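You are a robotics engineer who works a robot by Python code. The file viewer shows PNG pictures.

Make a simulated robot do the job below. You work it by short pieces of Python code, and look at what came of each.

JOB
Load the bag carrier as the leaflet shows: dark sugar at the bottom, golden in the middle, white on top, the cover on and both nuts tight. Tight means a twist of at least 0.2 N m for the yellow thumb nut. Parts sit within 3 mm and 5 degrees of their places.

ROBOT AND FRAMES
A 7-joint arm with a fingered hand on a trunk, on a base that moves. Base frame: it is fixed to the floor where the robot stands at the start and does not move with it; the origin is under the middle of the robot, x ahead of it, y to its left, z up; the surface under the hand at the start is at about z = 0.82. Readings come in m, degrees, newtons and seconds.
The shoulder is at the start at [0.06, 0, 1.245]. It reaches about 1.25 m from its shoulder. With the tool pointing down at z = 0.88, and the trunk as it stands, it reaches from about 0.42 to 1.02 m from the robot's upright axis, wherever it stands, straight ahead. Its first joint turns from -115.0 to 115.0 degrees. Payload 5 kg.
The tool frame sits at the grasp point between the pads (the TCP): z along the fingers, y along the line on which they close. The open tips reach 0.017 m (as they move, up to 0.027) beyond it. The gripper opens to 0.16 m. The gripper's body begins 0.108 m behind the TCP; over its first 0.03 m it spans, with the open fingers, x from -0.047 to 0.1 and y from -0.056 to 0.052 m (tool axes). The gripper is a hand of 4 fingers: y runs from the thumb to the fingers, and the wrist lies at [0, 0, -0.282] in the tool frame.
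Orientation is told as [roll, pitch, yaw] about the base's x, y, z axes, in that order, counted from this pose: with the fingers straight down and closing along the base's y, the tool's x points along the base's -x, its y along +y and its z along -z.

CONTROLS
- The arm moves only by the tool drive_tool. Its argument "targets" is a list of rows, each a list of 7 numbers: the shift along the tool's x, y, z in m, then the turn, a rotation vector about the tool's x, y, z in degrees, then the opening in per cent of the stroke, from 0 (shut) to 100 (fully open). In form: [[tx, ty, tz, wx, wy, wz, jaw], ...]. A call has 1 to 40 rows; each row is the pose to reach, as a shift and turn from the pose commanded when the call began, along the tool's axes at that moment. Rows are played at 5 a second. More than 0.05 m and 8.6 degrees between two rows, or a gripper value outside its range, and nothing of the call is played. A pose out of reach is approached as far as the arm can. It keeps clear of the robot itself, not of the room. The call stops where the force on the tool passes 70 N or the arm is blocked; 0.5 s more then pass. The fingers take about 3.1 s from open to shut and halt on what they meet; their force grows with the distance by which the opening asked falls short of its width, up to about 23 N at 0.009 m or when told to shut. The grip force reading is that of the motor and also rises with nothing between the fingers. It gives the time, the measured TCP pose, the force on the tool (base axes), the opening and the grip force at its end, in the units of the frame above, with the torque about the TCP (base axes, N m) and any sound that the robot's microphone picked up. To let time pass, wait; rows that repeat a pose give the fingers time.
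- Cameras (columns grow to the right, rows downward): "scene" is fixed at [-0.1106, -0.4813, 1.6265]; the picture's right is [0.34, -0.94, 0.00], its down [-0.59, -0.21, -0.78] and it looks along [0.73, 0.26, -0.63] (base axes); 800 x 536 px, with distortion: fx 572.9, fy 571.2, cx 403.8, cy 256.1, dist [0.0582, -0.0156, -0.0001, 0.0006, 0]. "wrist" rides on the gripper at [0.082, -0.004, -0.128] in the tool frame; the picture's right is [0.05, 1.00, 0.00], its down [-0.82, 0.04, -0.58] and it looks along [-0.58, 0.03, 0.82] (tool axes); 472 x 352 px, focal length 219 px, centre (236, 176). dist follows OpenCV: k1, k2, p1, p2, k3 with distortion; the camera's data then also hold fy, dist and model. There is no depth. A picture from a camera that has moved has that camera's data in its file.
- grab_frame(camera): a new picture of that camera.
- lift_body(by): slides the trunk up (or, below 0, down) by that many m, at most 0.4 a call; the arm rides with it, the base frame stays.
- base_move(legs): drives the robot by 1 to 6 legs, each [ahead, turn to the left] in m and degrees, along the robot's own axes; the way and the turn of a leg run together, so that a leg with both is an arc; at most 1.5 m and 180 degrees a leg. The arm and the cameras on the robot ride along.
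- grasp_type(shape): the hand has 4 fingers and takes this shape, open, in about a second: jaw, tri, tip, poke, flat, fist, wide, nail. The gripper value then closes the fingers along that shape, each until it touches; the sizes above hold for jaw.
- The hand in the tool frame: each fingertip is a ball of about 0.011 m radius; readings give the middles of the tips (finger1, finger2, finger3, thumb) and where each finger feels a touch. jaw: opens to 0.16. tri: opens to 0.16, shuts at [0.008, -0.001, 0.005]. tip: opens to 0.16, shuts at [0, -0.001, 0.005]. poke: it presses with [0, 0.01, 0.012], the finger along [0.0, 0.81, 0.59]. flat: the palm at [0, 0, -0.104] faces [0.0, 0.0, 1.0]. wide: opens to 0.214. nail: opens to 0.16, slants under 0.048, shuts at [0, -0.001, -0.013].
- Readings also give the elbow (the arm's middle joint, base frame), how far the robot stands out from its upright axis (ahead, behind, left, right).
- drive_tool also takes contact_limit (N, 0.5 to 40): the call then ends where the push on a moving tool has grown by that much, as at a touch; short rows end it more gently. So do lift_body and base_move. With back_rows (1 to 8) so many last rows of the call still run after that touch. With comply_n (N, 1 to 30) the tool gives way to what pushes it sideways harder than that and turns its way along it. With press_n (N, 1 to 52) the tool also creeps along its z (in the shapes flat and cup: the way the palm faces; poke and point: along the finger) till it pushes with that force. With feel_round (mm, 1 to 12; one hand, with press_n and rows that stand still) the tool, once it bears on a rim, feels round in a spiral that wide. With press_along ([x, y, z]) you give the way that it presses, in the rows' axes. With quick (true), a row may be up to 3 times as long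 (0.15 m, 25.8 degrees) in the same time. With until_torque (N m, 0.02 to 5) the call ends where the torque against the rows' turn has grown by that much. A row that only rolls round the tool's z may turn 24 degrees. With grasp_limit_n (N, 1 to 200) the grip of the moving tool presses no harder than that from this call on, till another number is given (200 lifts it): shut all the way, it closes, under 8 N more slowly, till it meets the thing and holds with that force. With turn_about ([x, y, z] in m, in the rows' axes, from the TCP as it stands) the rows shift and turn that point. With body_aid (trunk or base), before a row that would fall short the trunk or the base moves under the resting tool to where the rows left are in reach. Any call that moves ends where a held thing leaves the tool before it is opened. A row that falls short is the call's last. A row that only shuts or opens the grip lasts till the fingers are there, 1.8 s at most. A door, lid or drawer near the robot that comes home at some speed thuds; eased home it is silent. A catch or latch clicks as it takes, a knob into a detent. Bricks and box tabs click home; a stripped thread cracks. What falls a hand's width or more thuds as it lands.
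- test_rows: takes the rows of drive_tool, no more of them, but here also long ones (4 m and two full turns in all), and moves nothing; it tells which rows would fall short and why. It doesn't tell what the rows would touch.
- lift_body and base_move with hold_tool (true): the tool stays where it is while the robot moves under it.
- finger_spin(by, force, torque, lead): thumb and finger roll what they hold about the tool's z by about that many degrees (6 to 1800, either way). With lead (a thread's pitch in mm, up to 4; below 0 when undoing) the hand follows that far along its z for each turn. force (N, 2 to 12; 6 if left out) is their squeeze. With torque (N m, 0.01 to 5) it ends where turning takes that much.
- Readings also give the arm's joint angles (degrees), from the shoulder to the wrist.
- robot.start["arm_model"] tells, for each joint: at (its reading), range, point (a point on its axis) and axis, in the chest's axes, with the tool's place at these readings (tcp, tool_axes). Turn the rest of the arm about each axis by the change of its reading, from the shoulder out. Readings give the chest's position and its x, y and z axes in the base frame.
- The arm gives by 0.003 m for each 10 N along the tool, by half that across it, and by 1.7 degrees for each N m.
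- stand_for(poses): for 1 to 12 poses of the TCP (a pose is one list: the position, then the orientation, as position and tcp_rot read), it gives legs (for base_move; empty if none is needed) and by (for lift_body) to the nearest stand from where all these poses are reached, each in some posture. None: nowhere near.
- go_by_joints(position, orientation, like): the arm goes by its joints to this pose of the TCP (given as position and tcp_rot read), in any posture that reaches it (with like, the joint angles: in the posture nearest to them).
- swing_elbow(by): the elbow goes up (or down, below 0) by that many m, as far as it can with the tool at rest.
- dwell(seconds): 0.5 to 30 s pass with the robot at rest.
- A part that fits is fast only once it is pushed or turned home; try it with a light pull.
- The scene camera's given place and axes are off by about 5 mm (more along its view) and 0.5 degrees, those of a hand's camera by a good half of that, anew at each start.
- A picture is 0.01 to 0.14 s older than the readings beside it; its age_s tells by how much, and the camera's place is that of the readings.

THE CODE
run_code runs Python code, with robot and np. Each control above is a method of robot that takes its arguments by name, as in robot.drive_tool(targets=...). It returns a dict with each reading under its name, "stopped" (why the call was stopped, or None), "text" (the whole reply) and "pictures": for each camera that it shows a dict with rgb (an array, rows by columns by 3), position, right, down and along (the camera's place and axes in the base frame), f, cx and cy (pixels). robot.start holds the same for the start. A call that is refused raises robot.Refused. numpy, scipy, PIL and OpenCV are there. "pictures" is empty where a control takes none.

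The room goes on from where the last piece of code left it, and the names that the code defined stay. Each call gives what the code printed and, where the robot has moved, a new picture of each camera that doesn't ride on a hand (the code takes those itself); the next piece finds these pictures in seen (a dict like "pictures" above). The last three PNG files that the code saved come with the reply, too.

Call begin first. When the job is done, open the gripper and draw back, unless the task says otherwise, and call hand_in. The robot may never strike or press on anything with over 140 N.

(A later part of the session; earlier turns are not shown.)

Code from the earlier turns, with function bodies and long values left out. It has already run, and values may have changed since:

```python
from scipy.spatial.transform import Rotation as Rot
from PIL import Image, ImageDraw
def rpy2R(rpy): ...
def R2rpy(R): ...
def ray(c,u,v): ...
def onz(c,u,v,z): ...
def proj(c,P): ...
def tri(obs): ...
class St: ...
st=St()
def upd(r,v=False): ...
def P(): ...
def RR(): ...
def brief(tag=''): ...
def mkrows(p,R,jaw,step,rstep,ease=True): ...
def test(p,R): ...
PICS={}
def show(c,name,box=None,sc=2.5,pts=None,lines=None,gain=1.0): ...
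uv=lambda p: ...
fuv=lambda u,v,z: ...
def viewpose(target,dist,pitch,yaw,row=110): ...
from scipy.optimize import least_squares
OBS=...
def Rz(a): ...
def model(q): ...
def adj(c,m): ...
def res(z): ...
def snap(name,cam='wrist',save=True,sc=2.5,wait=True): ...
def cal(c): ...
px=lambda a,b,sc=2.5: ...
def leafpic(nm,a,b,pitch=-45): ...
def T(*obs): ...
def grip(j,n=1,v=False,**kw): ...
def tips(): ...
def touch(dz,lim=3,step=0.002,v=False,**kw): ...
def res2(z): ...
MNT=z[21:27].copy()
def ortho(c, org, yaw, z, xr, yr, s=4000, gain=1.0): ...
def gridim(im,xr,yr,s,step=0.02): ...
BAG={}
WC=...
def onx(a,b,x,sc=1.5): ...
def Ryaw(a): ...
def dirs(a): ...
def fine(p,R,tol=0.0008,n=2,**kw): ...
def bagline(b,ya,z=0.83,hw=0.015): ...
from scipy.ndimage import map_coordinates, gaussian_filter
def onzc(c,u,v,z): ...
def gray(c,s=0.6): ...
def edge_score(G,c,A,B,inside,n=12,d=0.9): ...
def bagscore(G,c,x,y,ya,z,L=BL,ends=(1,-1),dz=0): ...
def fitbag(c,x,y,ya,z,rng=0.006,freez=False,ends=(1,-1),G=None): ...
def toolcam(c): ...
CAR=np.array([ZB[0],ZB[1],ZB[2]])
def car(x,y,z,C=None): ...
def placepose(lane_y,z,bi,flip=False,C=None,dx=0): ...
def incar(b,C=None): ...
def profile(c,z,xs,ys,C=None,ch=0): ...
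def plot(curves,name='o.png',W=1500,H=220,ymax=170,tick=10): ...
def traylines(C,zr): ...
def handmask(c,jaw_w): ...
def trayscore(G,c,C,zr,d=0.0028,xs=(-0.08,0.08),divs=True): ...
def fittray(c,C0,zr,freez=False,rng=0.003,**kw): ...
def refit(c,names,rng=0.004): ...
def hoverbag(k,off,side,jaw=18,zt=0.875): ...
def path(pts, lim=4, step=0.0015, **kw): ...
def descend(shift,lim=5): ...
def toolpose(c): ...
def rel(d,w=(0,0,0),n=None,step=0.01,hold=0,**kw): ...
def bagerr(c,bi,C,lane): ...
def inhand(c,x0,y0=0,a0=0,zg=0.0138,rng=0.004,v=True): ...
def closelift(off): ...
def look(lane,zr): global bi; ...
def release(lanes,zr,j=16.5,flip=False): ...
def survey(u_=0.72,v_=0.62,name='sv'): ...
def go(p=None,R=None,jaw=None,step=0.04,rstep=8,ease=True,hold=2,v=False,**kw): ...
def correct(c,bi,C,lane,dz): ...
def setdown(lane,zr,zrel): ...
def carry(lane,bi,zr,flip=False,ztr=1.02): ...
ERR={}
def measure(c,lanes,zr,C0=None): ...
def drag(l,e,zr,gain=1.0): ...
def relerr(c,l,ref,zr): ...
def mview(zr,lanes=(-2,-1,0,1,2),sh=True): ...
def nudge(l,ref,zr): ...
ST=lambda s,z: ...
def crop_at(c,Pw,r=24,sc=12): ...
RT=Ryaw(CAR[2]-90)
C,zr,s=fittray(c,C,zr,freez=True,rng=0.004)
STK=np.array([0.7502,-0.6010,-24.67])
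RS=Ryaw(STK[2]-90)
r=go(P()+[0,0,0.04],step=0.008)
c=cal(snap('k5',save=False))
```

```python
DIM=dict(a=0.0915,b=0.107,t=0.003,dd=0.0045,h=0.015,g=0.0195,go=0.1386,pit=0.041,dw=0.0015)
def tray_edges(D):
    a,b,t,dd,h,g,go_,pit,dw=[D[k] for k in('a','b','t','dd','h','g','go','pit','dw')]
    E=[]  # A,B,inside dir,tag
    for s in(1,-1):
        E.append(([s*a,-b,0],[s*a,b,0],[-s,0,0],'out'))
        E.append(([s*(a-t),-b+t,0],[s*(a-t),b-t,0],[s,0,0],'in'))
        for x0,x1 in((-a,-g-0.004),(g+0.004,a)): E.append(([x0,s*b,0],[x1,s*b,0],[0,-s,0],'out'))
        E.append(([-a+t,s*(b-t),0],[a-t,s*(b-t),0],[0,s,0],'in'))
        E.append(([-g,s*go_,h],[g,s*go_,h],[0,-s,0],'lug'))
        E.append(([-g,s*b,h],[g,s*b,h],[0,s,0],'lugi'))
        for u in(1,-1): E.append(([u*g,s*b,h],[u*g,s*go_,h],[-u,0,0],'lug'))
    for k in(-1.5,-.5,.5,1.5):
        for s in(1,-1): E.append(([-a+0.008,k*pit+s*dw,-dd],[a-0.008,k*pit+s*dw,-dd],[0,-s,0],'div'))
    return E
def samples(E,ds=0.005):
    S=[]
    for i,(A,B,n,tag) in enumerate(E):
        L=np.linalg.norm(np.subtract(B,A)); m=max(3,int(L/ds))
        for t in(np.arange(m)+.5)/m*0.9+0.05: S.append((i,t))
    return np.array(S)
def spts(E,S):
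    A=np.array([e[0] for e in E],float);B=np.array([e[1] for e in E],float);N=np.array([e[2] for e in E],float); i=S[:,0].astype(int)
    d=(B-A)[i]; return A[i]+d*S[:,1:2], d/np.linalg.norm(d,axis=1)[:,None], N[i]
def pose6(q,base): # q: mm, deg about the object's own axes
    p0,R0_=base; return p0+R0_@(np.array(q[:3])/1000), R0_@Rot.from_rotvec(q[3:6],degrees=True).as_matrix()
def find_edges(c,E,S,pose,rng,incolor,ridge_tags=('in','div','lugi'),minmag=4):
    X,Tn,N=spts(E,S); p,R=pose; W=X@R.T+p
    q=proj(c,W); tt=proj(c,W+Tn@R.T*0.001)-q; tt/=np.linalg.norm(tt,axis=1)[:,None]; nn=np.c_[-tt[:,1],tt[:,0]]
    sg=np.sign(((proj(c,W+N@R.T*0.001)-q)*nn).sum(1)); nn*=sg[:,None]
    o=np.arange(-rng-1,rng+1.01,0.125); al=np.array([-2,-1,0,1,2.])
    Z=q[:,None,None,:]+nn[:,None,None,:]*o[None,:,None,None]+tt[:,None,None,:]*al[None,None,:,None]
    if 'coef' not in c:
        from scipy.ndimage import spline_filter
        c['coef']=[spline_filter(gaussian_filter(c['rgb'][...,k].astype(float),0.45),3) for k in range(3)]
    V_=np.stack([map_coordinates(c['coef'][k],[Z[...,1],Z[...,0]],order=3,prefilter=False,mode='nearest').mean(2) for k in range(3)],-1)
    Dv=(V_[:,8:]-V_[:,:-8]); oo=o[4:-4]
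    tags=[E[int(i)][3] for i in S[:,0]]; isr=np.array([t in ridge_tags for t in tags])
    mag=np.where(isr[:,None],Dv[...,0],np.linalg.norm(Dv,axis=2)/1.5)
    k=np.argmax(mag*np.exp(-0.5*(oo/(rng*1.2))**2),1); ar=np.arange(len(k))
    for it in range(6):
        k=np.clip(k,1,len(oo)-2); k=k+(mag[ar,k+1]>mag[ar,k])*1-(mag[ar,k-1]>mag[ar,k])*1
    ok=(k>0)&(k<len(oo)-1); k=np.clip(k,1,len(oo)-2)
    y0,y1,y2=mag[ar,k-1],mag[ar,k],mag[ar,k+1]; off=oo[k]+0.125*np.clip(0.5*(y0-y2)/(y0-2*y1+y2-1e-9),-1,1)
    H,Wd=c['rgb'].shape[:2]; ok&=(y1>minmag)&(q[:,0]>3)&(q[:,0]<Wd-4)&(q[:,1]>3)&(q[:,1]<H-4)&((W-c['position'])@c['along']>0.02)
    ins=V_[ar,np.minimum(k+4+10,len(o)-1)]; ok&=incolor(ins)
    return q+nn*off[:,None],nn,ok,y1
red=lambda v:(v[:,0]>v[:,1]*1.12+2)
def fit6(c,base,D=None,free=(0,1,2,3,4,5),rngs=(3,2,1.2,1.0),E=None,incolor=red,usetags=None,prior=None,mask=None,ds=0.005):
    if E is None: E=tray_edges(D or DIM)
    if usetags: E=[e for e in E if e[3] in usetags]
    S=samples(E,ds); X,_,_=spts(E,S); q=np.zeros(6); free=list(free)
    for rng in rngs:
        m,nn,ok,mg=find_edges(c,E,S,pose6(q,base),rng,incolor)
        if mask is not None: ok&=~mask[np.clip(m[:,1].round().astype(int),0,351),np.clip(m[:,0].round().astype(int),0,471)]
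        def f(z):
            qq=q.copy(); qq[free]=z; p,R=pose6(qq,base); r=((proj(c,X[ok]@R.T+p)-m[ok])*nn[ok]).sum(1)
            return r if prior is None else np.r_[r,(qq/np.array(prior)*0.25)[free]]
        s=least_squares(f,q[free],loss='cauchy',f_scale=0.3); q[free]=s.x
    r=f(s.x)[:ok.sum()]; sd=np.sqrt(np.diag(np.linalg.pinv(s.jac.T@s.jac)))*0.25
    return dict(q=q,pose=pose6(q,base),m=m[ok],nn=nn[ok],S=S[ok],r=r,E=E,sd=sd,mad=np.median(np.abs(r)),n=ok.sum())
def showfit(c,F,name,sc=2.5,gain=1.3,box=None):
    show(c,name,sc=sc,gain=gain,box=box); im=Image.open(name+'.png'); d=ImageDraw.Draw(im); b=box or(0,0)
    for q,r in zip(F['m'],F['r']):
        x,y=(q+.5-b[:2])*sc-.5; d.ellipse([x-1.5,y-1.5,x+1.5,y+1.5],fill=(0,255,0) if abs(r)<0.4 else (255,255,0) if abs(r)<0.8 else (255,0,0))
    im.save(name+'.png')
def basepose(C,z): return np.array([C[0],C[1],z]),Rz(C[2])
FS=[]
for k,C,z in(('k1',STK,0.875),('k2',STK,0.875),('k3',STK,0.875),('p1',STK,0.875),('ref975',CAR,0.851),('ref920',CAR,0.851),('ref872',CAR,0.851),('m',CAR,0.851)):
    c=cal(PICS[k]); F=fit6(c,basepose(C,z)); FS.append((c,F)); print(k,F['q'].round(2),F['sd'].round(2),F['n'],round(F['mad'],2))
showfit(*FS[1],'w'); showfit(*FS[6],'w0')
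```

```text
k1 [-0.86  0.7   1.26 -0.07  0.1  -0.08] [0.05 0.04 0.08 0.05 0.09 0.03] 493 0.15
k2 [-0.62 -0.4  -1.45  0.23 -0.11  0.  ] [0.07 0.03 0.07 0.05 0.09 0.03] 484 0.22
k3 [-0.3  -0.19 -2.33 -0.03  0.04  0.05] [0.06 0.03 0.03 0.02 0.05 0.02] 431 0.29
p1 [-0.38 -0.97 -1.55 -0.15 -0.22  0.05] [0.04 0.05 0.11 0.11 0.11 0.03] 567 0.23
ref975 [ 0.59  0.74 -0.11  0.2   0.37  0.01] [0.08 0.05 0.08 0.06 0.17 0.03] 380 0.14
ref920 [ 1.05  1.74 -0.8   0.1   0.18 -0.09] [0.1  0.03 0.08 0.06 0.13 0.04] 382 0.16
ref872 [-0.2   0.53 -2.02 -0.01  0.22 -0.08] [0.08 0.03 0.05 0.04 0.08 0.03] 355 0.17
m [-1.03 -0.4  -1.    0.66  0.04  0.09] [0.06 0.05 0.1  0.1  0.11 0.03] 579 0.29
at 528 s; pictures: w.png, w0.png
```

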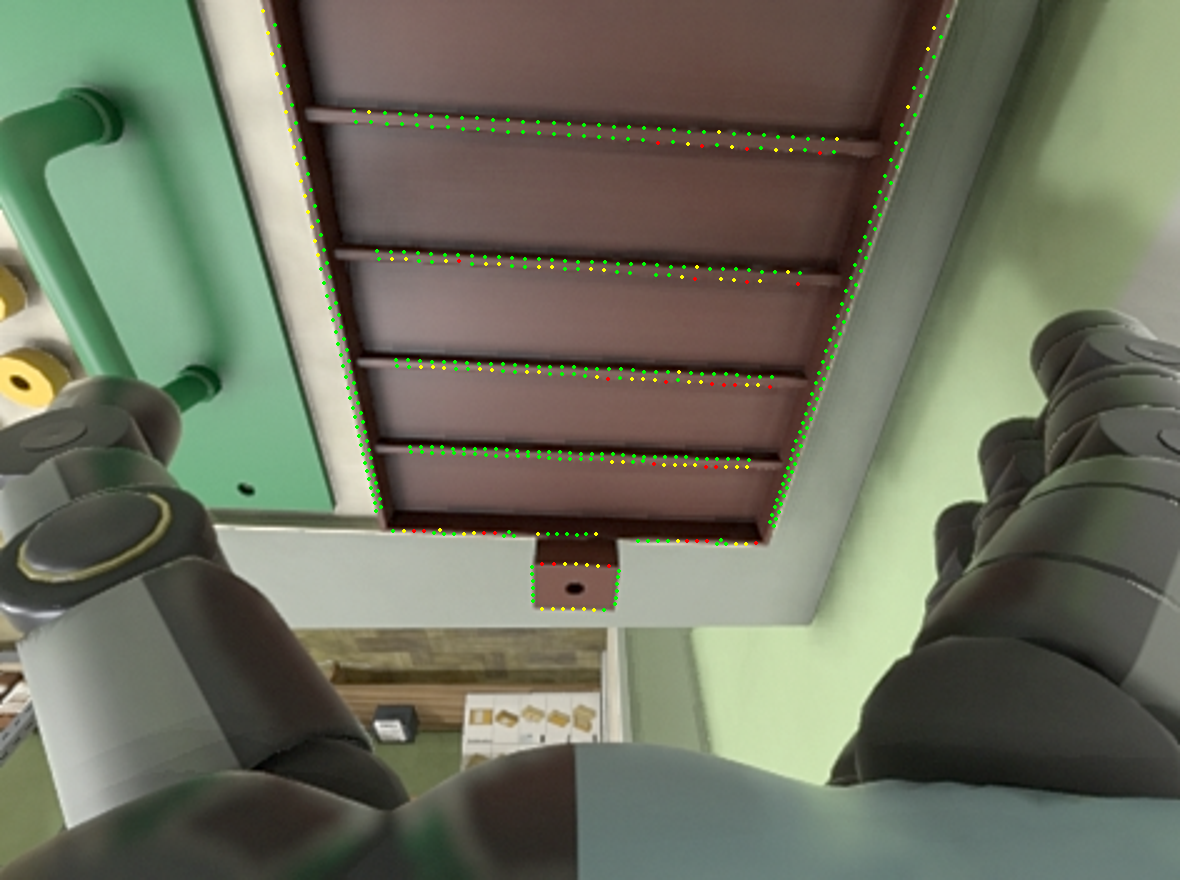

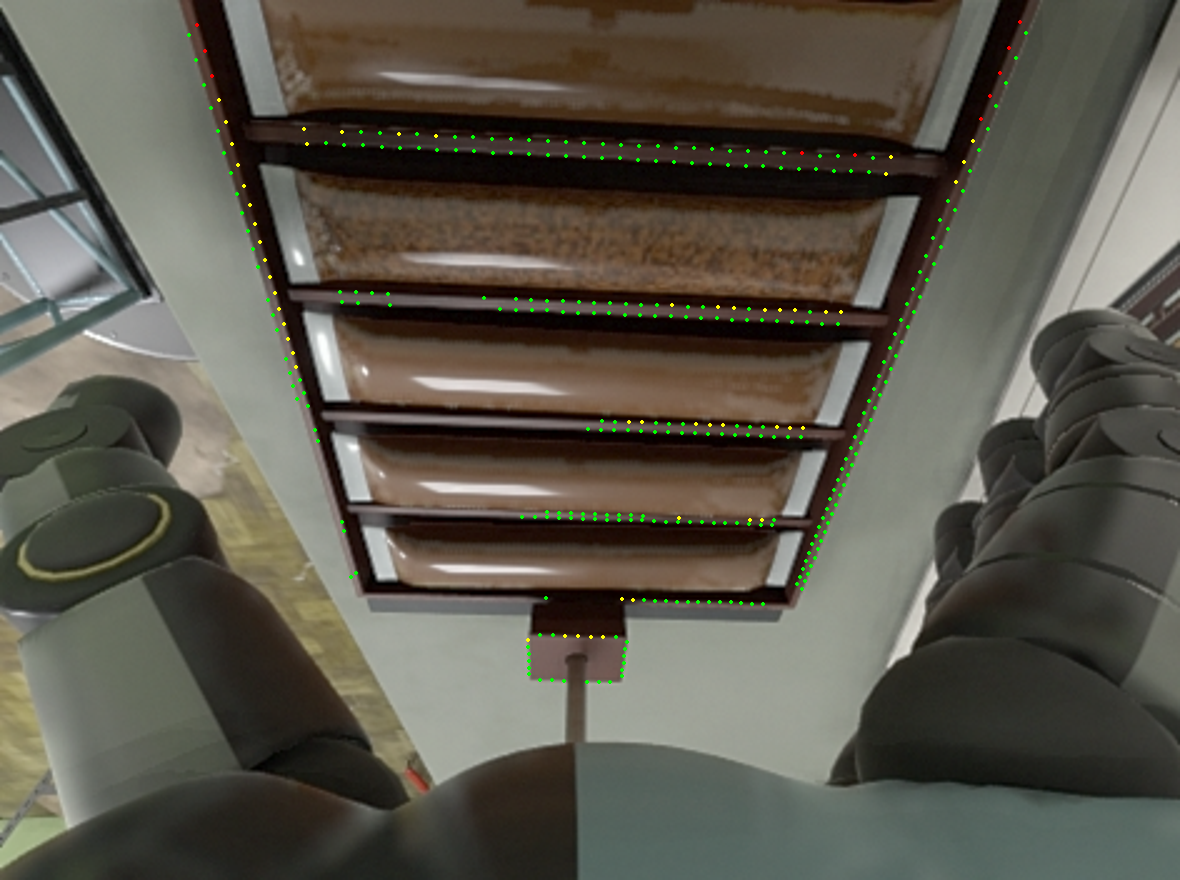

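```python
keys=['a','b','t','dd','h','g','go','dw']
for it in range(2):
    def f(z):
        D=dict(DIM); D.update({k:v/1000 for k,v in zip(keys,z)}); E=tray_edges(D); out=[]
        for i,(c,F) in enumerate(FS):
            X,_,_=spts(E,F['S']); p,R=pose6(z[len(keys)+6*i:len(keys)+6*i+6],F['pose']); out.append(((proj(c,X@R.T+p)-F['m'])*F['nn']).sum(1))
        return np.concatenate(out)
    s=least_squares(f,np.r_[[DIM[k]*1000 for k in keys],np.zeros(6*len(FS))],loss='cauchy',f_scale=0.3)
    DIM.update({k:v/1000 for k,v in zip(keys,s.x)}); print({k:round(v*1000,2) for k,v in DIM.items()})
    FS=[(c,fit6(c,pose6(s.x[len(keys)+6*i:len(keys)+6*i+6],F['pose']),rngs=(1.5,1.0))) for i,(c,F) in enumerate(FS)]
def desc(pose,C,z):
    p0,R0_=basepose(C,z); return np.r_[R0_.T@(pose[0]-p0)*1000,Rot.from_matrix(R0_.T@pose[1]).as_rotvec(degrees=True)].round(2)
for (c,F),k in zip(FS,('k1','k2','k3','p1','ref975','ref920','ref872','m')):
    print(k,desc(F['pose'],*((STK,0.875) if k[0] in'kp' else (CAR,0.85))),round(F['mad'],2))
# tray in hand: tray x -> tool +y, tray y -> tool +x, tray z -> tool -z
RIH=np.array([[0,1,0],[1,0,0],[0,0,-1.]])
tc=toolcam(PICS['k5'])
b0=pose6([0,0,0,0,-1.3,0],(np.array([0,0.0005,-0.009]),RIH))
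FI=fit6(tc,b0,rngs=(4,3,2,1.2,1.0)); print(FI['pose'][0],Rot.from_matrix(RIH.T@FI['pose'][1]).as_rotvec(degrees=True),FI['sd'],FI['mad'],FI['n'])
showfit(tc,FI,'w')
```

```text
{'a': np.float64(90.79), 'b': np.float64(105.52), 't': np.float64(2.7), 'dd': np.float64(5.53), 'h': np.float64(15.94), 'g': np.float64(19.44), 'go': np.float64(136.66), 'pit': 41.0, 'dw': np.float64(1.68)}
{'a': np.float64(90.67), 'b': np.float64(105.29), 't': np.float64(2.69), 'dd': np.float64(5.75), 'h': np.float64(15.92), 'g': np.float64(19.42), 'go': np.float64(136.42), 'pit': 41.0, 'dw': np.float64(1.68)}
k1 [-0.99  0.93  3.23  0.11 -0.02 -0.04] 0.17
k2 [-0.57 -0.41 -0.07  0.18 -0.03 -0.06] 0.16
k3 [-0.28 -0.39 -1.26  0.03  0.12 -0.01] 0.21
p1 [-1.07 -0.9   1.89 -0.06  0.31  0.07] 0.14
ref975 [0.46 0.87 2.59 0.33 0.07 0.08] 0.12
ref920 [ 0.89  1.78  1.55  0.27 -0.09 -0.01] 0.09
ref872 [-0.4   0.55  0.12  0.15  0.06 -0.03] 0.13
m [-1.17 -0.14  3.21  0.41 -0.03  0.08] 0.18
[ 0.0004  0.0003 -0.0076] [-0.0298 -1.0793  0.3318] [0.0587 0.0318 0.0348 0.025  0.0495 0.0259] 0.24326661220554285 403
at 528 s; pictures: w.png
```

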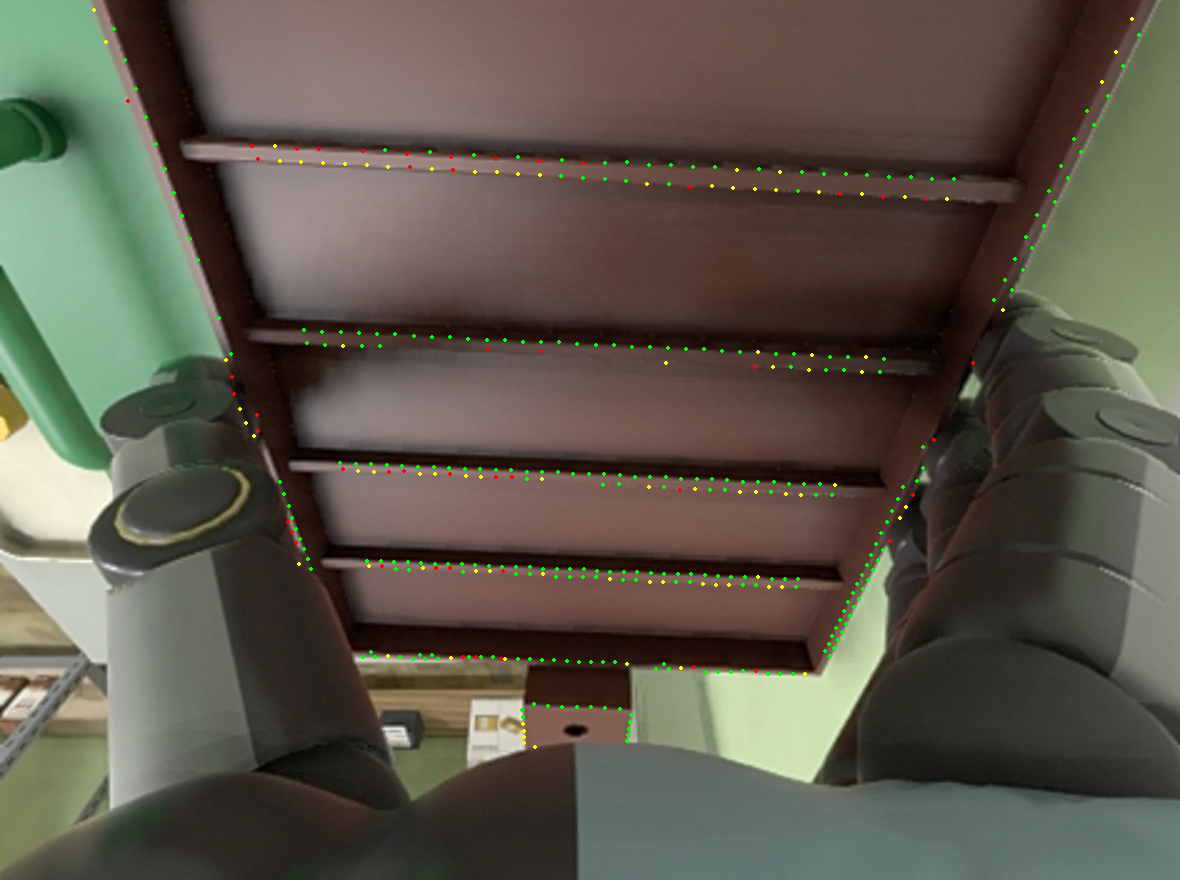

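```python
DIM=dict(a=0.093,b=0.108,t=0.003,dd=0.006,h=0.016,g=0.020,go=0.140,pit=0.042,dw=0.0016)
LST=[(k,0) for k in('c1','c2','c3','c4','c6','h2','m','s1','ref975','ref920','ref872','ref975b','n')]+[(k,1) for k in('k1','k2','k3','p1','p3')]
FF=[]
for k,o in LST:
    c=cal(PICS[k]); F=fit6(c,basepose(*((STK,0.8725) if o else (CAR,0.8485))),rngs=(3,2,1.5,1.0),prior=[3,3,3,0.5,0.5,0.5]); FF.append(F)
    print(k,desc(F['pose'],*((STK,0.8725) if o else (CAR,0.8485))),round(F['mad'],2),F['n'],'h',round(c['position'][2]-F['pose'][0][2],3))
def f(z):
    sc=1+z[0]/100; m=z[1:7]*[.001,.001,.001,1,1,1]; out=[]; E=tray_edges(DIM)
    ob=[pose6([*z[7:10],0,0,z[10]],basepose(CAR,0.8485)),pose6([*z[11:14],0,0,z[14]],basepose(STK,0.8725))]
    for i,((k,o),F) in enumerate(zip(LST,FF)):
        d=z[15+6*i:21+6*i]; c=adj(adj(PICS[k],m),d*[.001,.001,.001,1,1,1]); X,_,_=spts(E,F['S']); p,R=ob[o]; g=np.abs(F['r'])<0.7
        out.append((((proj(c,sc*X@R.T+p)-F['m'])*F['nn']).sum(1))[g][::3]/0.8); out.append(d/[.7,.7,.7,.13,.13,.13])
    out.append(z[1:7]/[3,3,3,.3,.3,.3]); return np.concatenate(out)
s=least_squares(f,np.r_[0,MNT*[1000,1000,1000,1,1,1],np.zeros(8+6*len(LST))]); sd=np.sqrt(np.diag(np.linalg.inv(s.jac.T@s.jac)))
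print(s.x[:15].round(2)); print(sd[:15].round(2)); print(s.x[15:].reshape(-1,6).std(0))
```

```text
c1 [-0.7  -0.26 -3.09 -0.08 -0.03 -0.06] 0.16 587 h 0.301
c2 [ 0.57  0.25 -0.39  0.03  0.22  0.09] 0.21 569 h 0.294
c3 [-0.42 -0.   -1.24  0.2  -0.03  0.  ] 0.13 543 h 0.306
c4 [ 0.3  -0.67 -1.51  0.27  0.05  0.05] 0.12 503 h 0.336
c6 [ 0.35  0.69 -3.03 -0.44 -0.48 -0.01] 0.13 595 h 0.349
h2 [ 1.47  0.06 -2.16 -0.03  0.25 -0.02] 0.21 520 h 0.268
m [-0.6  -0.05 -2.21  0.4   0.01  0.09] 0.21 573 h 0.294
s1 [ 0.72 -0.6   0.46  0.98 -0.15  0.03] 0.16 299 h 0.269
ref975 [ 0.56 -1.11 -1.89  0.3   0.16  0.05] 0.12 386 h 0.254
ref920 [ 0.98 -0.2  -1.67  0.24 -0.07 -0.02] 0.11 385 h 0.201
ref872 [-0.4  -1.44 -1.9   0.14  0.01 -0.  ] 0.13 365 h 0.151
ref975b [ 1.38 -1.29 -1.71  0.28  0.1  -0.09] 0.12 384 h 0.254
n [-1.13  1.32 -1.46 -0.15  0.07  0.06] 0.24 276 h 0.157
k1 [-0.93 -1.75 -0.38  0.05 -0.06 -0.02] 0.15 538 h 0.256
k2 [-0.49 -2.36 -2.05  0.19 -0.05 -0.03] 0.21 487 h 0.188
k3 [-0.13 -2.34 -1.66 -0.02  0.17 -0.04] 0.25 438 h 0.12
p1 [ 0.98 -1.14 -3.2  -0.06  0.25  0.06] 0.13 576 h 0.317
p3 [ 0.54 -1.01 -1.44  0.25  0.04  0.11] 0.16 501 h 0.319
[-0.13  0.21 -0.33 -1.64  0.03 -0.01  0.04 -0.08  0.01  0.66  0.11 -0.27 -0.73  0.64  0.08]
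[0.24 0.47 1.04 1.59 0.06 0.12 0.18 0.31 0.29 1.89 0.2  0.5  0.48 1.89 0.21]
[0.3309 0.3025 0.6536 0.0479 0.0503 0.0429]
at 528 s; pictures: none, as the robot has not moved
```

```python
f2=lambda z:np.r_[f(z),z[0]/0.05,(z[9]-2.5)/0.6]
s=least_squares(f2,s.x); sd=np.sqrt(np.diag(np.linalg.inv(s.jac.T@s.jac))); print(s.x[:15].round(2)); print(sd[:15].round(2))
MNT=s.x[1:7]*[.001,.001,.001,1,1,1]; WCc=adj(WC,MNT); RM=np.stack([WCc['right'],WCc['down'],WCc['along']],1); print(WCc['position'])
p,R=pose6([*s.x[7:10],0,0,s.x[10]],basepose(CAR,0.8485)); CAR=np.array([p[0],p[1],CAR[2]+s.x[10]]); ZR=p[2]; print(CAR,ZR)
p,R=pose6([*s.x[11:14],0,0,s.x[14]],basepose(STK,0.8725)); STK=np.array([p[0],p[1],STK[2]+s.x[14]]); ZK=p[2]; print(STK,ZK)
PITCH=0.042; LANE={k:k*PITCH for k in range(-2,3)}
def traylines(C,zr):
    L=[[car(x*0.093,y*0.108,zr,C) for x,y in((1,1),(1,-1),(-1,-1),(-1,1),(1,1))]]
    for y in(-1.5,-.5,.5,1.5): L.append([car(-0.09,y*PITCH,zr-0.006,C),car(0.09,y*PITCH,zr-0.006,C)])
    return L
def fittray(c,C0,zr,**kw):
    F=fit6(c,basepose(C0,zr),rngs=(4,3,2,1.2,1.0),prior=[3,3,1.0,0.15,0.15,0.5]); p,R=F['pose']
    return np.array([p[0],p[1],np.degrees(np.arctan2(R[1,0],R[0,0]))]),p[2],F['n']
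c=cal(PICS['m']); C,zr,n=fittray(c,CAR,ZR); print(incar((np.array([C[0],C[1],zr]),C[2],n))); G=gray(c)
for l in range(-2,3):
    q=car(0,LANE[l],0,C); b=fitbag(c,q[0],q[1],C[2],zr-0.004,rng=0.004,G=G,freez=True); e=incar(b,C); e[1]-=LANE[l]*1000; e[2]-=zr*1000; print(l,e)
c=cal(PICS['sv'])
for k in('F2','F3','F4'): print(k,fitbag(c,*BAG[k][0][:2],BAG[k][1],0.833,freez=True,rng=0.002))
```

```text
[-0.01  0.28  0.64 -3.34  0.03 -0.01  0.04  0.    0.05  2.31  0.12 -0.11 -0.66  2.29  0.09]
[0.05 0.47 0.45 0.54 0.06 0.12 0.18 0.3  0.29 0.57 0.2  0.48 0.47 0.7  0.21]
[ 0.0829 -0.0041 -0.1306]
[  0.7581  -0.0446 -29.4615] 0.8508054516116899
[  0.7498  -0.6016 -24.5806] 0.8747935310805529
[ -0.5  -0.2 850.5   0.1 583. ]
-2 [  1.1      1.9     -0.7826   1.2    384.5   ]
-1 [ -1.5      0.9     -1.0826  -0.     409.8   ]
0 [ -0.5      1.1     -1.1826  -0.7    389.9   ]
1 [ -1.4     -1.2     -1.5826  -0.     371.4   ]
2 [  0.5     -2.      -1.2826   0.2    351.5   ]
F2 (array([0.8478, 0.1931, 0.8353]), np.float64(-21.02426347155812), np.float64(305.5766707498828))
F3 (array([0.8653, 0.2305, 0.8351]), np.float64(-24.614860138392533), np.float64(284.9024400076871))
F4 (array([0.8762, 0.2651, 0.8362]), np.float64(-18.17678988542751), np.float64(256.7958111817781))
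at 528 s; pictures: none, as the robot has not moved
```

```python
rel([0,0,0.028],step=0.007,hold=1)
r=rel([0,0,0.016],step=0.001,contact_limit=3); brief()
grip(96,3,grasp_limit_n=16); brief()
go(P()+[0,0,0.05],step=0.015); go(car(0,0.03,1.0,STK),RS,jaw=100)
c=cal(snap('k1',save=False)); STK,zr,n=fittray(c,STK,ZK); print(STK,zr,n)
go(fuv(0.72,-0.28,1.02),RS); go(car(-0.02,0,1.02),RT)
upd(robot.grasp_type(shape='tip'))
ZS=0.8355; SEAL=-0.0012
def measure(c,lanes,zr,C0=None):
    C,zz,s=fittray(c,CAR if C0 is None else C0,zr); G=gray(c); L=traylines(C,zz); print('tray',incar((np.array([C[0],C[1],zz]),C[2],s)))
    for l in lanes:
        q=car(0,LANE[l],0,C); b=fitbag(c,q[0],q[1],C[2],zz+SEAL,rng=0.004,G=G); e=incar(b,C); e[1]-=LANE[l]*1000; ERR[l]=e[[0,1,3]]; print('lane',l,'dx,dy,yaw',e[[0,1,3]],'score',e[4]); L.append(bagline(b[0],b[1],b[0][2]))
    return L
def relerr(c,l,ref,zr):
    G=gray(c); out={}
    for k in(l,ref):
        e=ERR[k]; q=car(e[0]/1000,LANE[k]+e[1]/1000,0); b=fitbag(c,q[0],q[1],CAR[2]+e[2],zr+SEAL,rng=0.002,G=G); ee=incar(b); ee[1]-=LANE[k]*1000; out[k]=ee[[0,1,3]]
    return out[l]-out[ref]+ERR[ref]
mview(ZR)
```

```text
stop: stopped in row 13: the force on the tool changed by as much as was ask
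 t 532.2 p [0.7515, -0.6018, 0.8663] rot [-0.3, -0.2, -114.8] F [0.0, 1.0, -0.6] T [0.0, 0.01, 0.0] w 0.1811 ff 15.7
 t 534.4 p [0.7515, -0.602, 0.866] rot [-0.2, -0.3, -114.8] F [0.5, -0.7, 0.3] T [0.0, 0.0, 0.0] w 0.2071 ff 0.1
[  0.7519  -0.6022 -24.4433] 0.8738826881577515 535
tray [  0.3  -0.2 850.9  -0.1 583. ]
lane -2 dx,dy,yaw [1.1 2.  1.2] score 387.9
lane -1 dx,dy,yaw [-1.5  0.6 -0.2] score 397.9
lane 0 dx,dy,yaw [-0.5  1.2 -0.8] score 373.9
lane 1 dx,dy,yaw [-1.4 -0.8  0.2] score 361.3
lane 2 dx,dy,yaw [ 0.5 -1.9  0. ] score 350.0
at 550 s; pictures: scene, w.png
```

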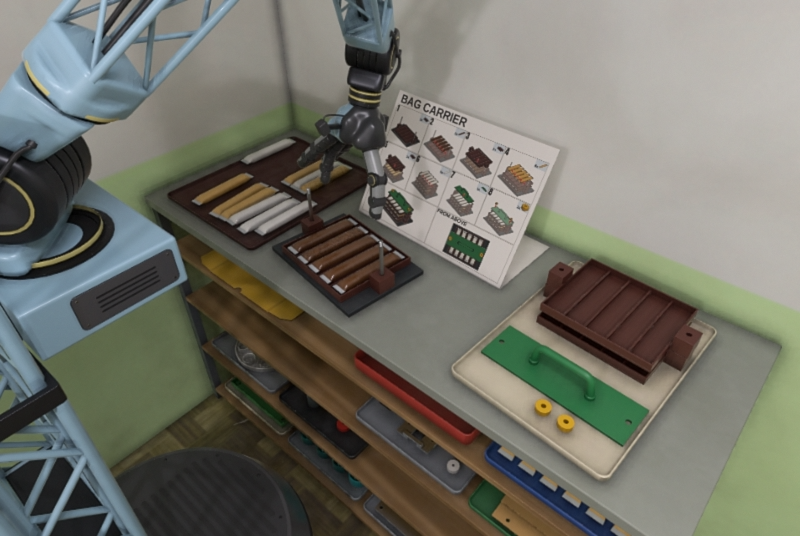

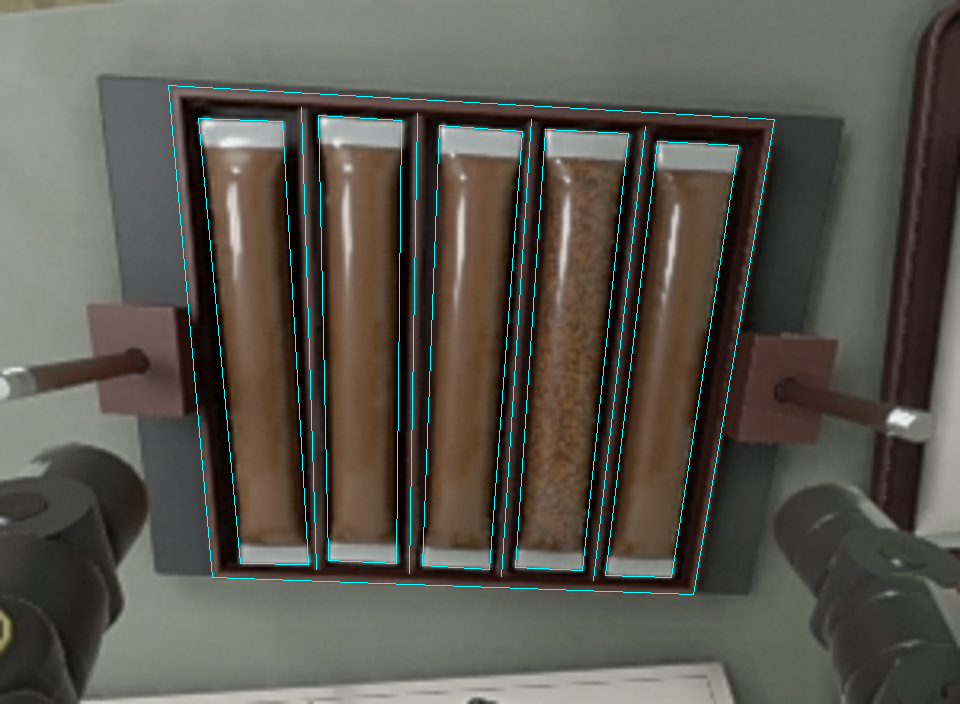

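```python
nudge(-2,-1,ZR); nudge(-1,0,ZR); nudge(2,1,ZR); nudge(1,0,ZR)
mview(ZR)
```

```text
lane -2 view bias [ 0.3  0.3 -0. ]
 F [0.44, 0.4, 3.37] [1.1 1.8 1.3]
 F [0.68, 1.01, 7.0] [0.9 1.6 1.1]
 F [0.71, 0.64, 3.17] [0.6 1.2 1.4]
 F [0.48, -0.01, 2.77] [0.7 1.  0.9]
lane -1 view bias [ 0.1 -0.7 -0. ]
 F [0.53, -0.1, 3.11] [-2.   0.6 -0.1]
 F [-0.25, 0.45, 2.25] [-1.7  0.2 -0.1]
 F [-0.22, 1.55, 5.61] [-1.4  0.4 -0. ]
 F [-0.56, 0.03, 3.88] [-0.4  0.1 -0.1]
lane 2 view bias [ 0.1  0.4 -0.4]
 F [-0.02, -0.17, 2.36] [ 0.5 -1.8 -0.1]
 F [-0.66, -0.17, 2.82] [ 0.6 -1.4 -0.1]
 F [-0.33, -0.63, 3.63] [ 0.3 -1.  -0.2]
 F [-0.15, -0.26, 4.67] [ 0.6 -0.6 -0.1]
lane 1 view bias [-0.1  0.6  0.1]
 F [0.06, -0.15, 2.76] [-1.4 -0.4  0.2]
 F [0.11, 1.04, 6.15] [-1.  -0.6  0.1]
 F [-0.76, 0.94, 4.32] [-0.9 -0.7  0.3]
 F [-0.93, -0.48, 4.05] [-0.8 -0.6  0.3]
tray [ -0.5   0.3 850.8  -0.  591. ]
lane -2 dx,dy,yaw [0.7 0.9 1.2] score 425.2
lane -1 dx,dy,yaw [-0.5  0.6 -0.2] score 431.6
lane 0 dx,dy,yaw [-0.6  0.8 -0.9] score 419.4
lane 1 dx,dy,yaw [-0.9 -1.   0.1] score 397.7
lane 2 dx,dy,yaw [ 0.  -0.6  0.1] score 387.0
at 623 s; pictures: scene, w.png
```

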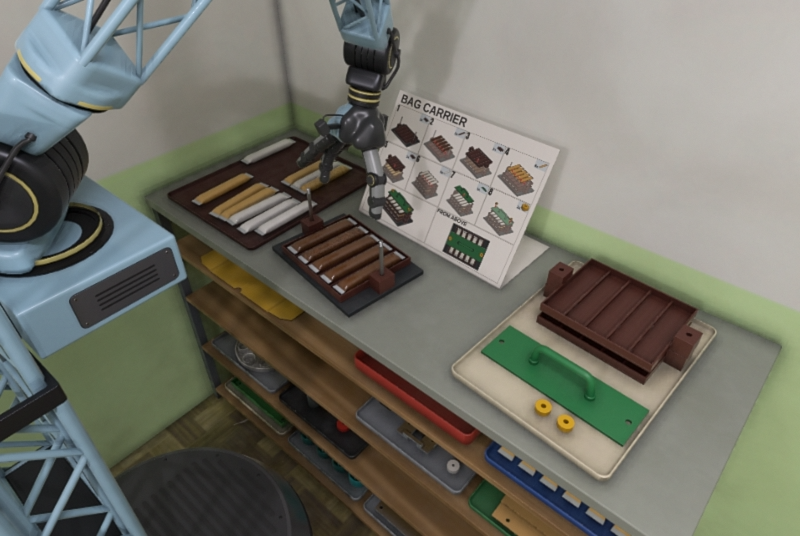

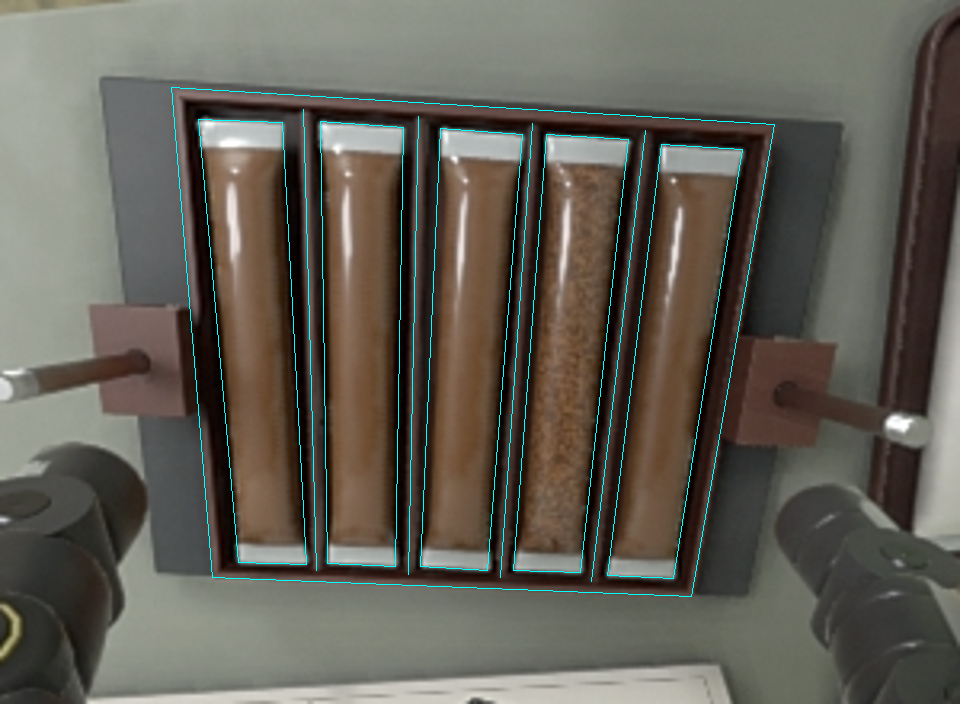

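```python
def incam(c,pose):
    p,R=pose; d=dict(c); d['position']=R.T@(c['position']-p)
    for k in('right','down','along'): d[k]=R.T@c[k]
    return d
oR=[];oL=[]
for k in('c1','c2','c3','c4','c6'):
    c=cal(PICS[k]); F=fit6(c,basepose(CAR,ZR),rngs=(3,2,1.5,1.0),prior=[3,3,3,0.15,0.15,0.5]); d=incam(c,F['pose'])
    oR.append((d,*px(*OBS[k]['SR']))); oL.append((d,*px(*OBS[k]['SL'])))
print(tri(oR)); print(tri(oL))
go(car(-0.02,0,1.03),RT); upd(robot.grasp_type(shape='wide')); st.jaw=100
def gettray(zk):
    global STK,RS
    RS=Ryaw(STK[2]-90)
    go(fuv(0.72,-0.28,1.02),RS); go(car(0,0,zk+0.07,STK),RS,jaw=95)
    c=cal(snap('k2',save=False)); STK,zr,n=fittray(c,STK,zk); print(STK,zr,n); RS=Ryaw(STK[2]-90)
    pt,Rt=toolpose(c); tgt=car(0.0005,0,zr-0.0095,STK); d=Rt.T@(tgt-pt); w=Rot.from_matrix(Rt.T@RS).as_rotvec(degrees=True)
    rel(d*0.6,w,step=0.015); r=rel(d*0.4,step=0.004,contact_limit=4,hold=1); brief()
    grip(70,3,grasp_limit_n=7); r=grip(70,3,grasp_limit_n=20); brief(); print(r.get('touch'))
    r=go(P()+[0,0,0.045],step=0.008); upd(robot.dwell(seconds=1)); print(st.r['mean force'],st.r.get('touch'))
def trayinhand(c,b0=None):
    tc=toolcam(c)
    if b0 is None: b0=pose6([0,0,0,0,-1.0,0],(np.array([0,0.0005,-0.008]),RIH))
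    F=fit6(tc,b0,rngs=(4,3,2,1.2,1.0)); print('in hand',(F['pose'][0]*1000).round(2),Rot.from_matrix(RIH.T@F['pose'][1]).as_rotvec(degrees=True).round(2),round(F['mad'],2),F['n'])
    return F,tc
gettray(ZK)
FI,tc=trayinhand(snap('k5',save=False)); showfit(tc,FI,'w',sc=2)
```

```text
(array([ 0.0001, -0.1241,  0.0999]), [array([ 0.9, -0.2]), array([-0.6,  0.5]), array([-0. , -0.6]), array([-0.1,  0.2]), array([-0.5, -0.3])])
(array([0.0003, 0.125 , 0.0967]), [array([-2.2,  0.5]), array([-0.3, -0.7]), array([0.2, 0.6]), array([-0.3, -0.6]), array([0.4, 1.2])])
[  0.7511  -0.6022 -24.5122] 0.8741695924460583 499
 t 638.8 p [0.7503, -0.6018, 0.8632] rot [0.2, 0.0, -114.3] F [0.5, -0.2, -0.4] T [0.0, 0.02, -0.01] w 0.2055 ff 0.1
 t 640.9 p [0.7504, -0.6024, 0.8639] rot [0.3, -0.1, -114.3] F [1.3, -1.1, 2.4] T [-0.02, -0.01, 0.03] w 0.1856 ff 20.1
[[0.0305, 0.0912, -0.0114], [0.0, 0.0921, -0.0111], [-0.0298, 0.0918, -0.0106], [0.0007, -0.0941, -0.0119]]
[-0.02, 0.07, -2.14] [[0.0299, 0.0912, -0.0114], [-0.0003, 0.0912, -0.011], [-0.0306, 0.09, -0.0109], [0.0004, -0.0948, -0.0118]]
in hand [ -0.06  -1.98 -10.07] [0.14 0.28 0.25] 0.26 389
at 645 s; pictures: scene, w.png
```

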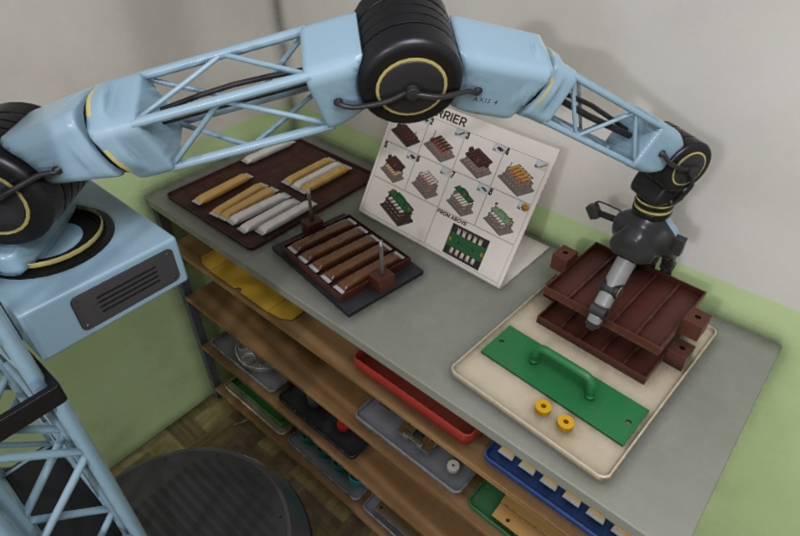

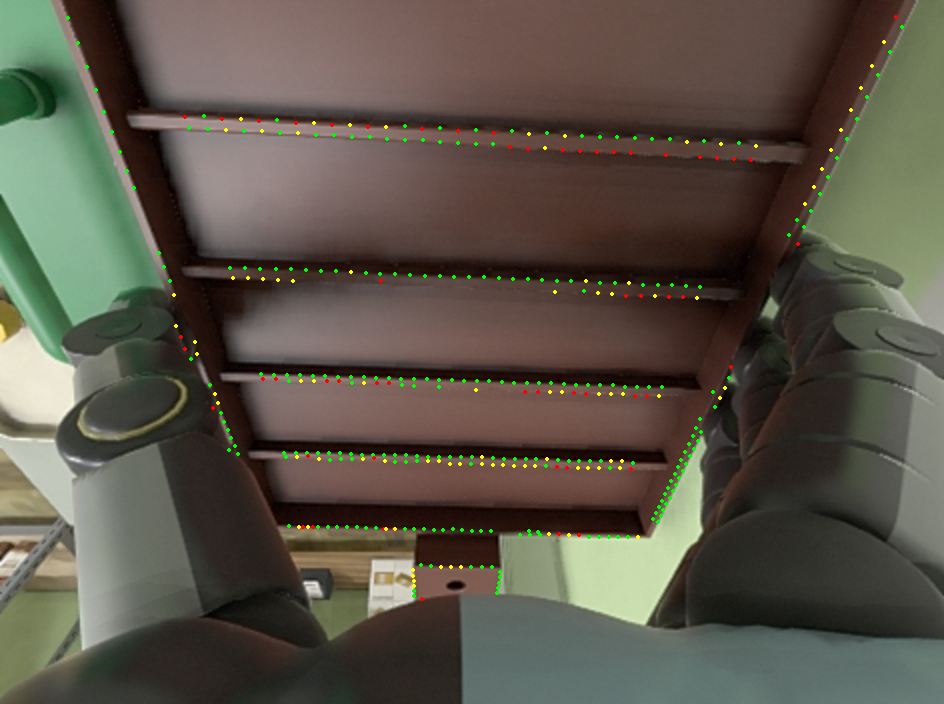

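```python
ds=[]
for k in('ref975','ref920','ref872','ref975b'):
    c=cal(PICS[k]); F=fit6(c,basepose(CAR,ZR),rngs=(3,2,1.5,1.0)); ds.append(desc(F['pose'],CAR,ZR)); print(k,ds[-1])
print(np.mean(ds,0))
def toolfor(objpose,ih):
    Rt=objpose[1]@ih[1].T; return objpose[0]-Rt@ih[0],Rt
ih=FI['pose']
go(car(0,0,1.0,STK),RS,step=0.025)
go(fuv(0.73,-0.27,1.01),RS,step=0.025)
p,R=toolfor(basepose(CAR,1.01),ih); go(p,R,step=0.025)
p,R=toolfor(basepose(CAR,0.980),ih); go(p,R,step=0.01)
c=cal(snap('t1',save=False)); FI,tc=trayinhand(c,ih); ih=FI['pose']
def objerr(c,ih,z,C=None):
    pt,Rt=toolpose(c); return desc((pt+Rt@ih[0],Rt@ih[1]),CAR if C is None else C,z)
print(objerr(c,ih,0.980)); show(c,'w',sc=2)
show(snap('s',cam='scene',save=False,wait=False),'s1',box=(260,120,460,320),sc=4.5)
```

```text
ref975 [ 0.39 -0.08 -0.19  0.15  0.19  0.03]
ref920 [ 0.84  0.98  0.03  0.09 -0.05 -0.04]
ref872 [-0.54 -0.17 -0.19 -0.01  0.03 -0.03]
ref975b [ 1.23 -0.27  0.01  0.13  0.12 -0.11]
[ 0.48    0.115  -0.085   0.09    0.0725 -0.0375]
in hand [-0.47 -2.1  -9.34] [-0.47  0.13  0.34] 0.27 382
[-0.87 -0.59 -0.96 -0.67 -0.43  0.07]
at 659 s; pictures: scene, w.png, s1.png
```

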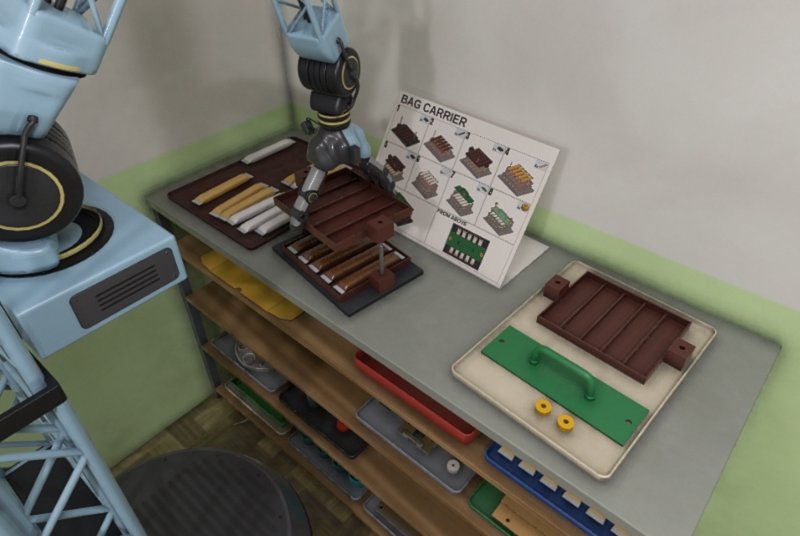

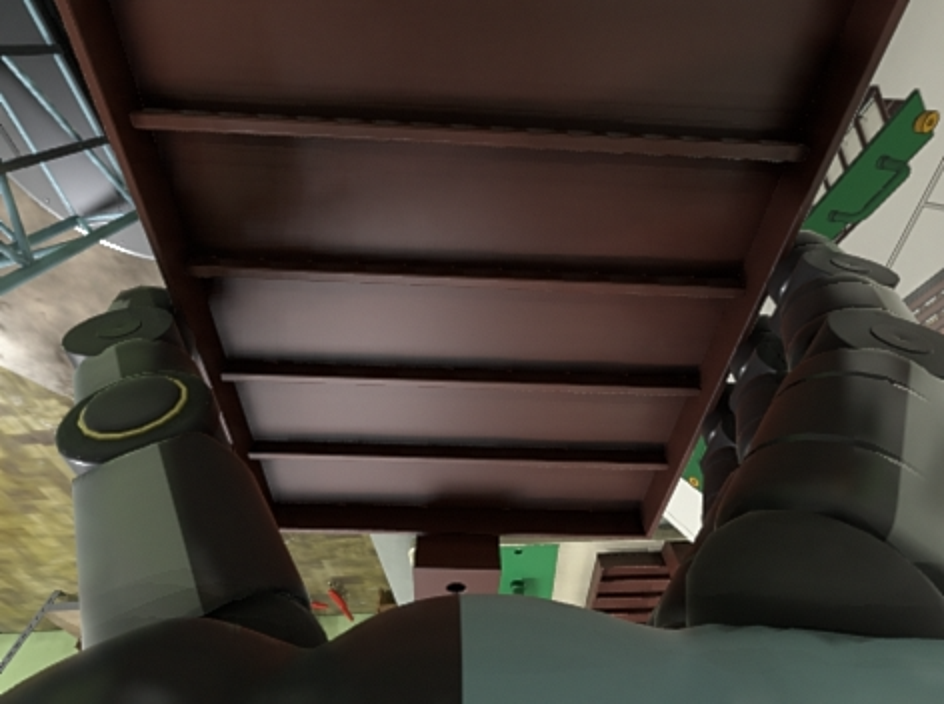

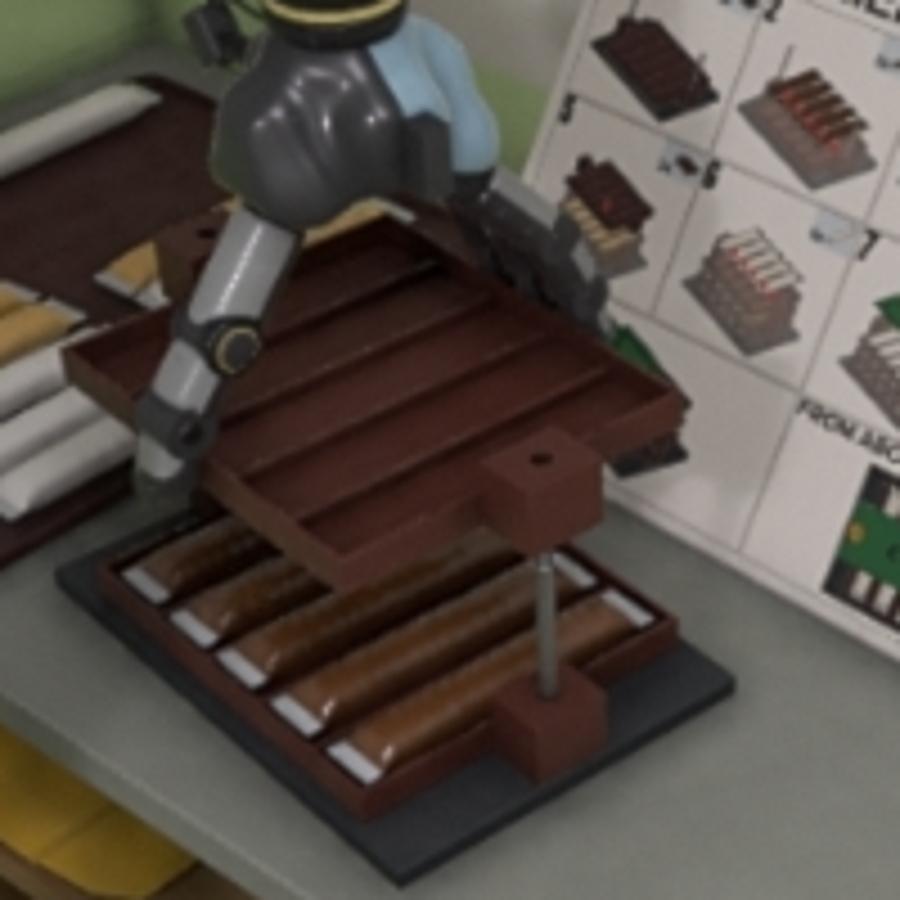

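```python
def moveobj(c,ih,dq,**kw):
    # dq: shift (mm) and turn (deg) of the held object about its own axes
    pn,Rn=pose6(dq,ih); Rt=Rn@ih[1].T; d=pn-Rt@ih[0]
    return rel(d,Rot.from_matrix(Rt).as_rotvec(degrees=True),**kw)
def align(ih,z,tgt=(0.3,0.1),n=4,C=None):
    for i in range(n):
        c=cal(snap('t1',save=False)); e=objerr(c,ih,z,C); e[0]-=tgt[0]; e[1]-=tgt[1]; print('err',e)
        moveobj(c,ih,-e/(i+1),n=2,hold=1)
align(ih,0.975)
r=rel([0,0,0.02],step=0.001,contact_limit=3); brief(); print(r['stopped'])
upd(robot.dwell(seconds=1)); print(st.r['mean force'],st.r['wrist_torque'])
c=cal(snap('t2',save=False)); FI,tc=trayinhand(c,ih); print(objerr(c,FI['pose'],0.968))
show(snap('s',cam='scene',save=False,wait=False),'s1',box=(260,120,460,320),sc=4.5)
```

```text
err [-1.18 -0.69  4.14 -0.67 -0.43  0.06]
err [ 0.75  0.64  0.84 -0.33 -0.07  0.02]
err [-0.68 -0.28 -1.03  0.06  0.31  0.01]
err [-0.72 -0.2  -1.03  0.06  0.31  0.01]
 t 668.2 p [0.7619, -0.0453, 0.9456] rot [0.4, 0.5, -119.7] F [-1.0, 1.0, -1.9] T [0.03, 0.03, -0.03] w 0.1847 ff 19.9
None
[-0.68, 0.76, -2.22] [0.01, 0.01, -0.01]
in hand [-0.47 -2.1  -8.92] [-0.57  0.26  0.34] 0.26 383
[  0.81   0.73 -13.26  -0.01  -0.19   0.02]
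at 670 s; pictures: scene, s1.png
```

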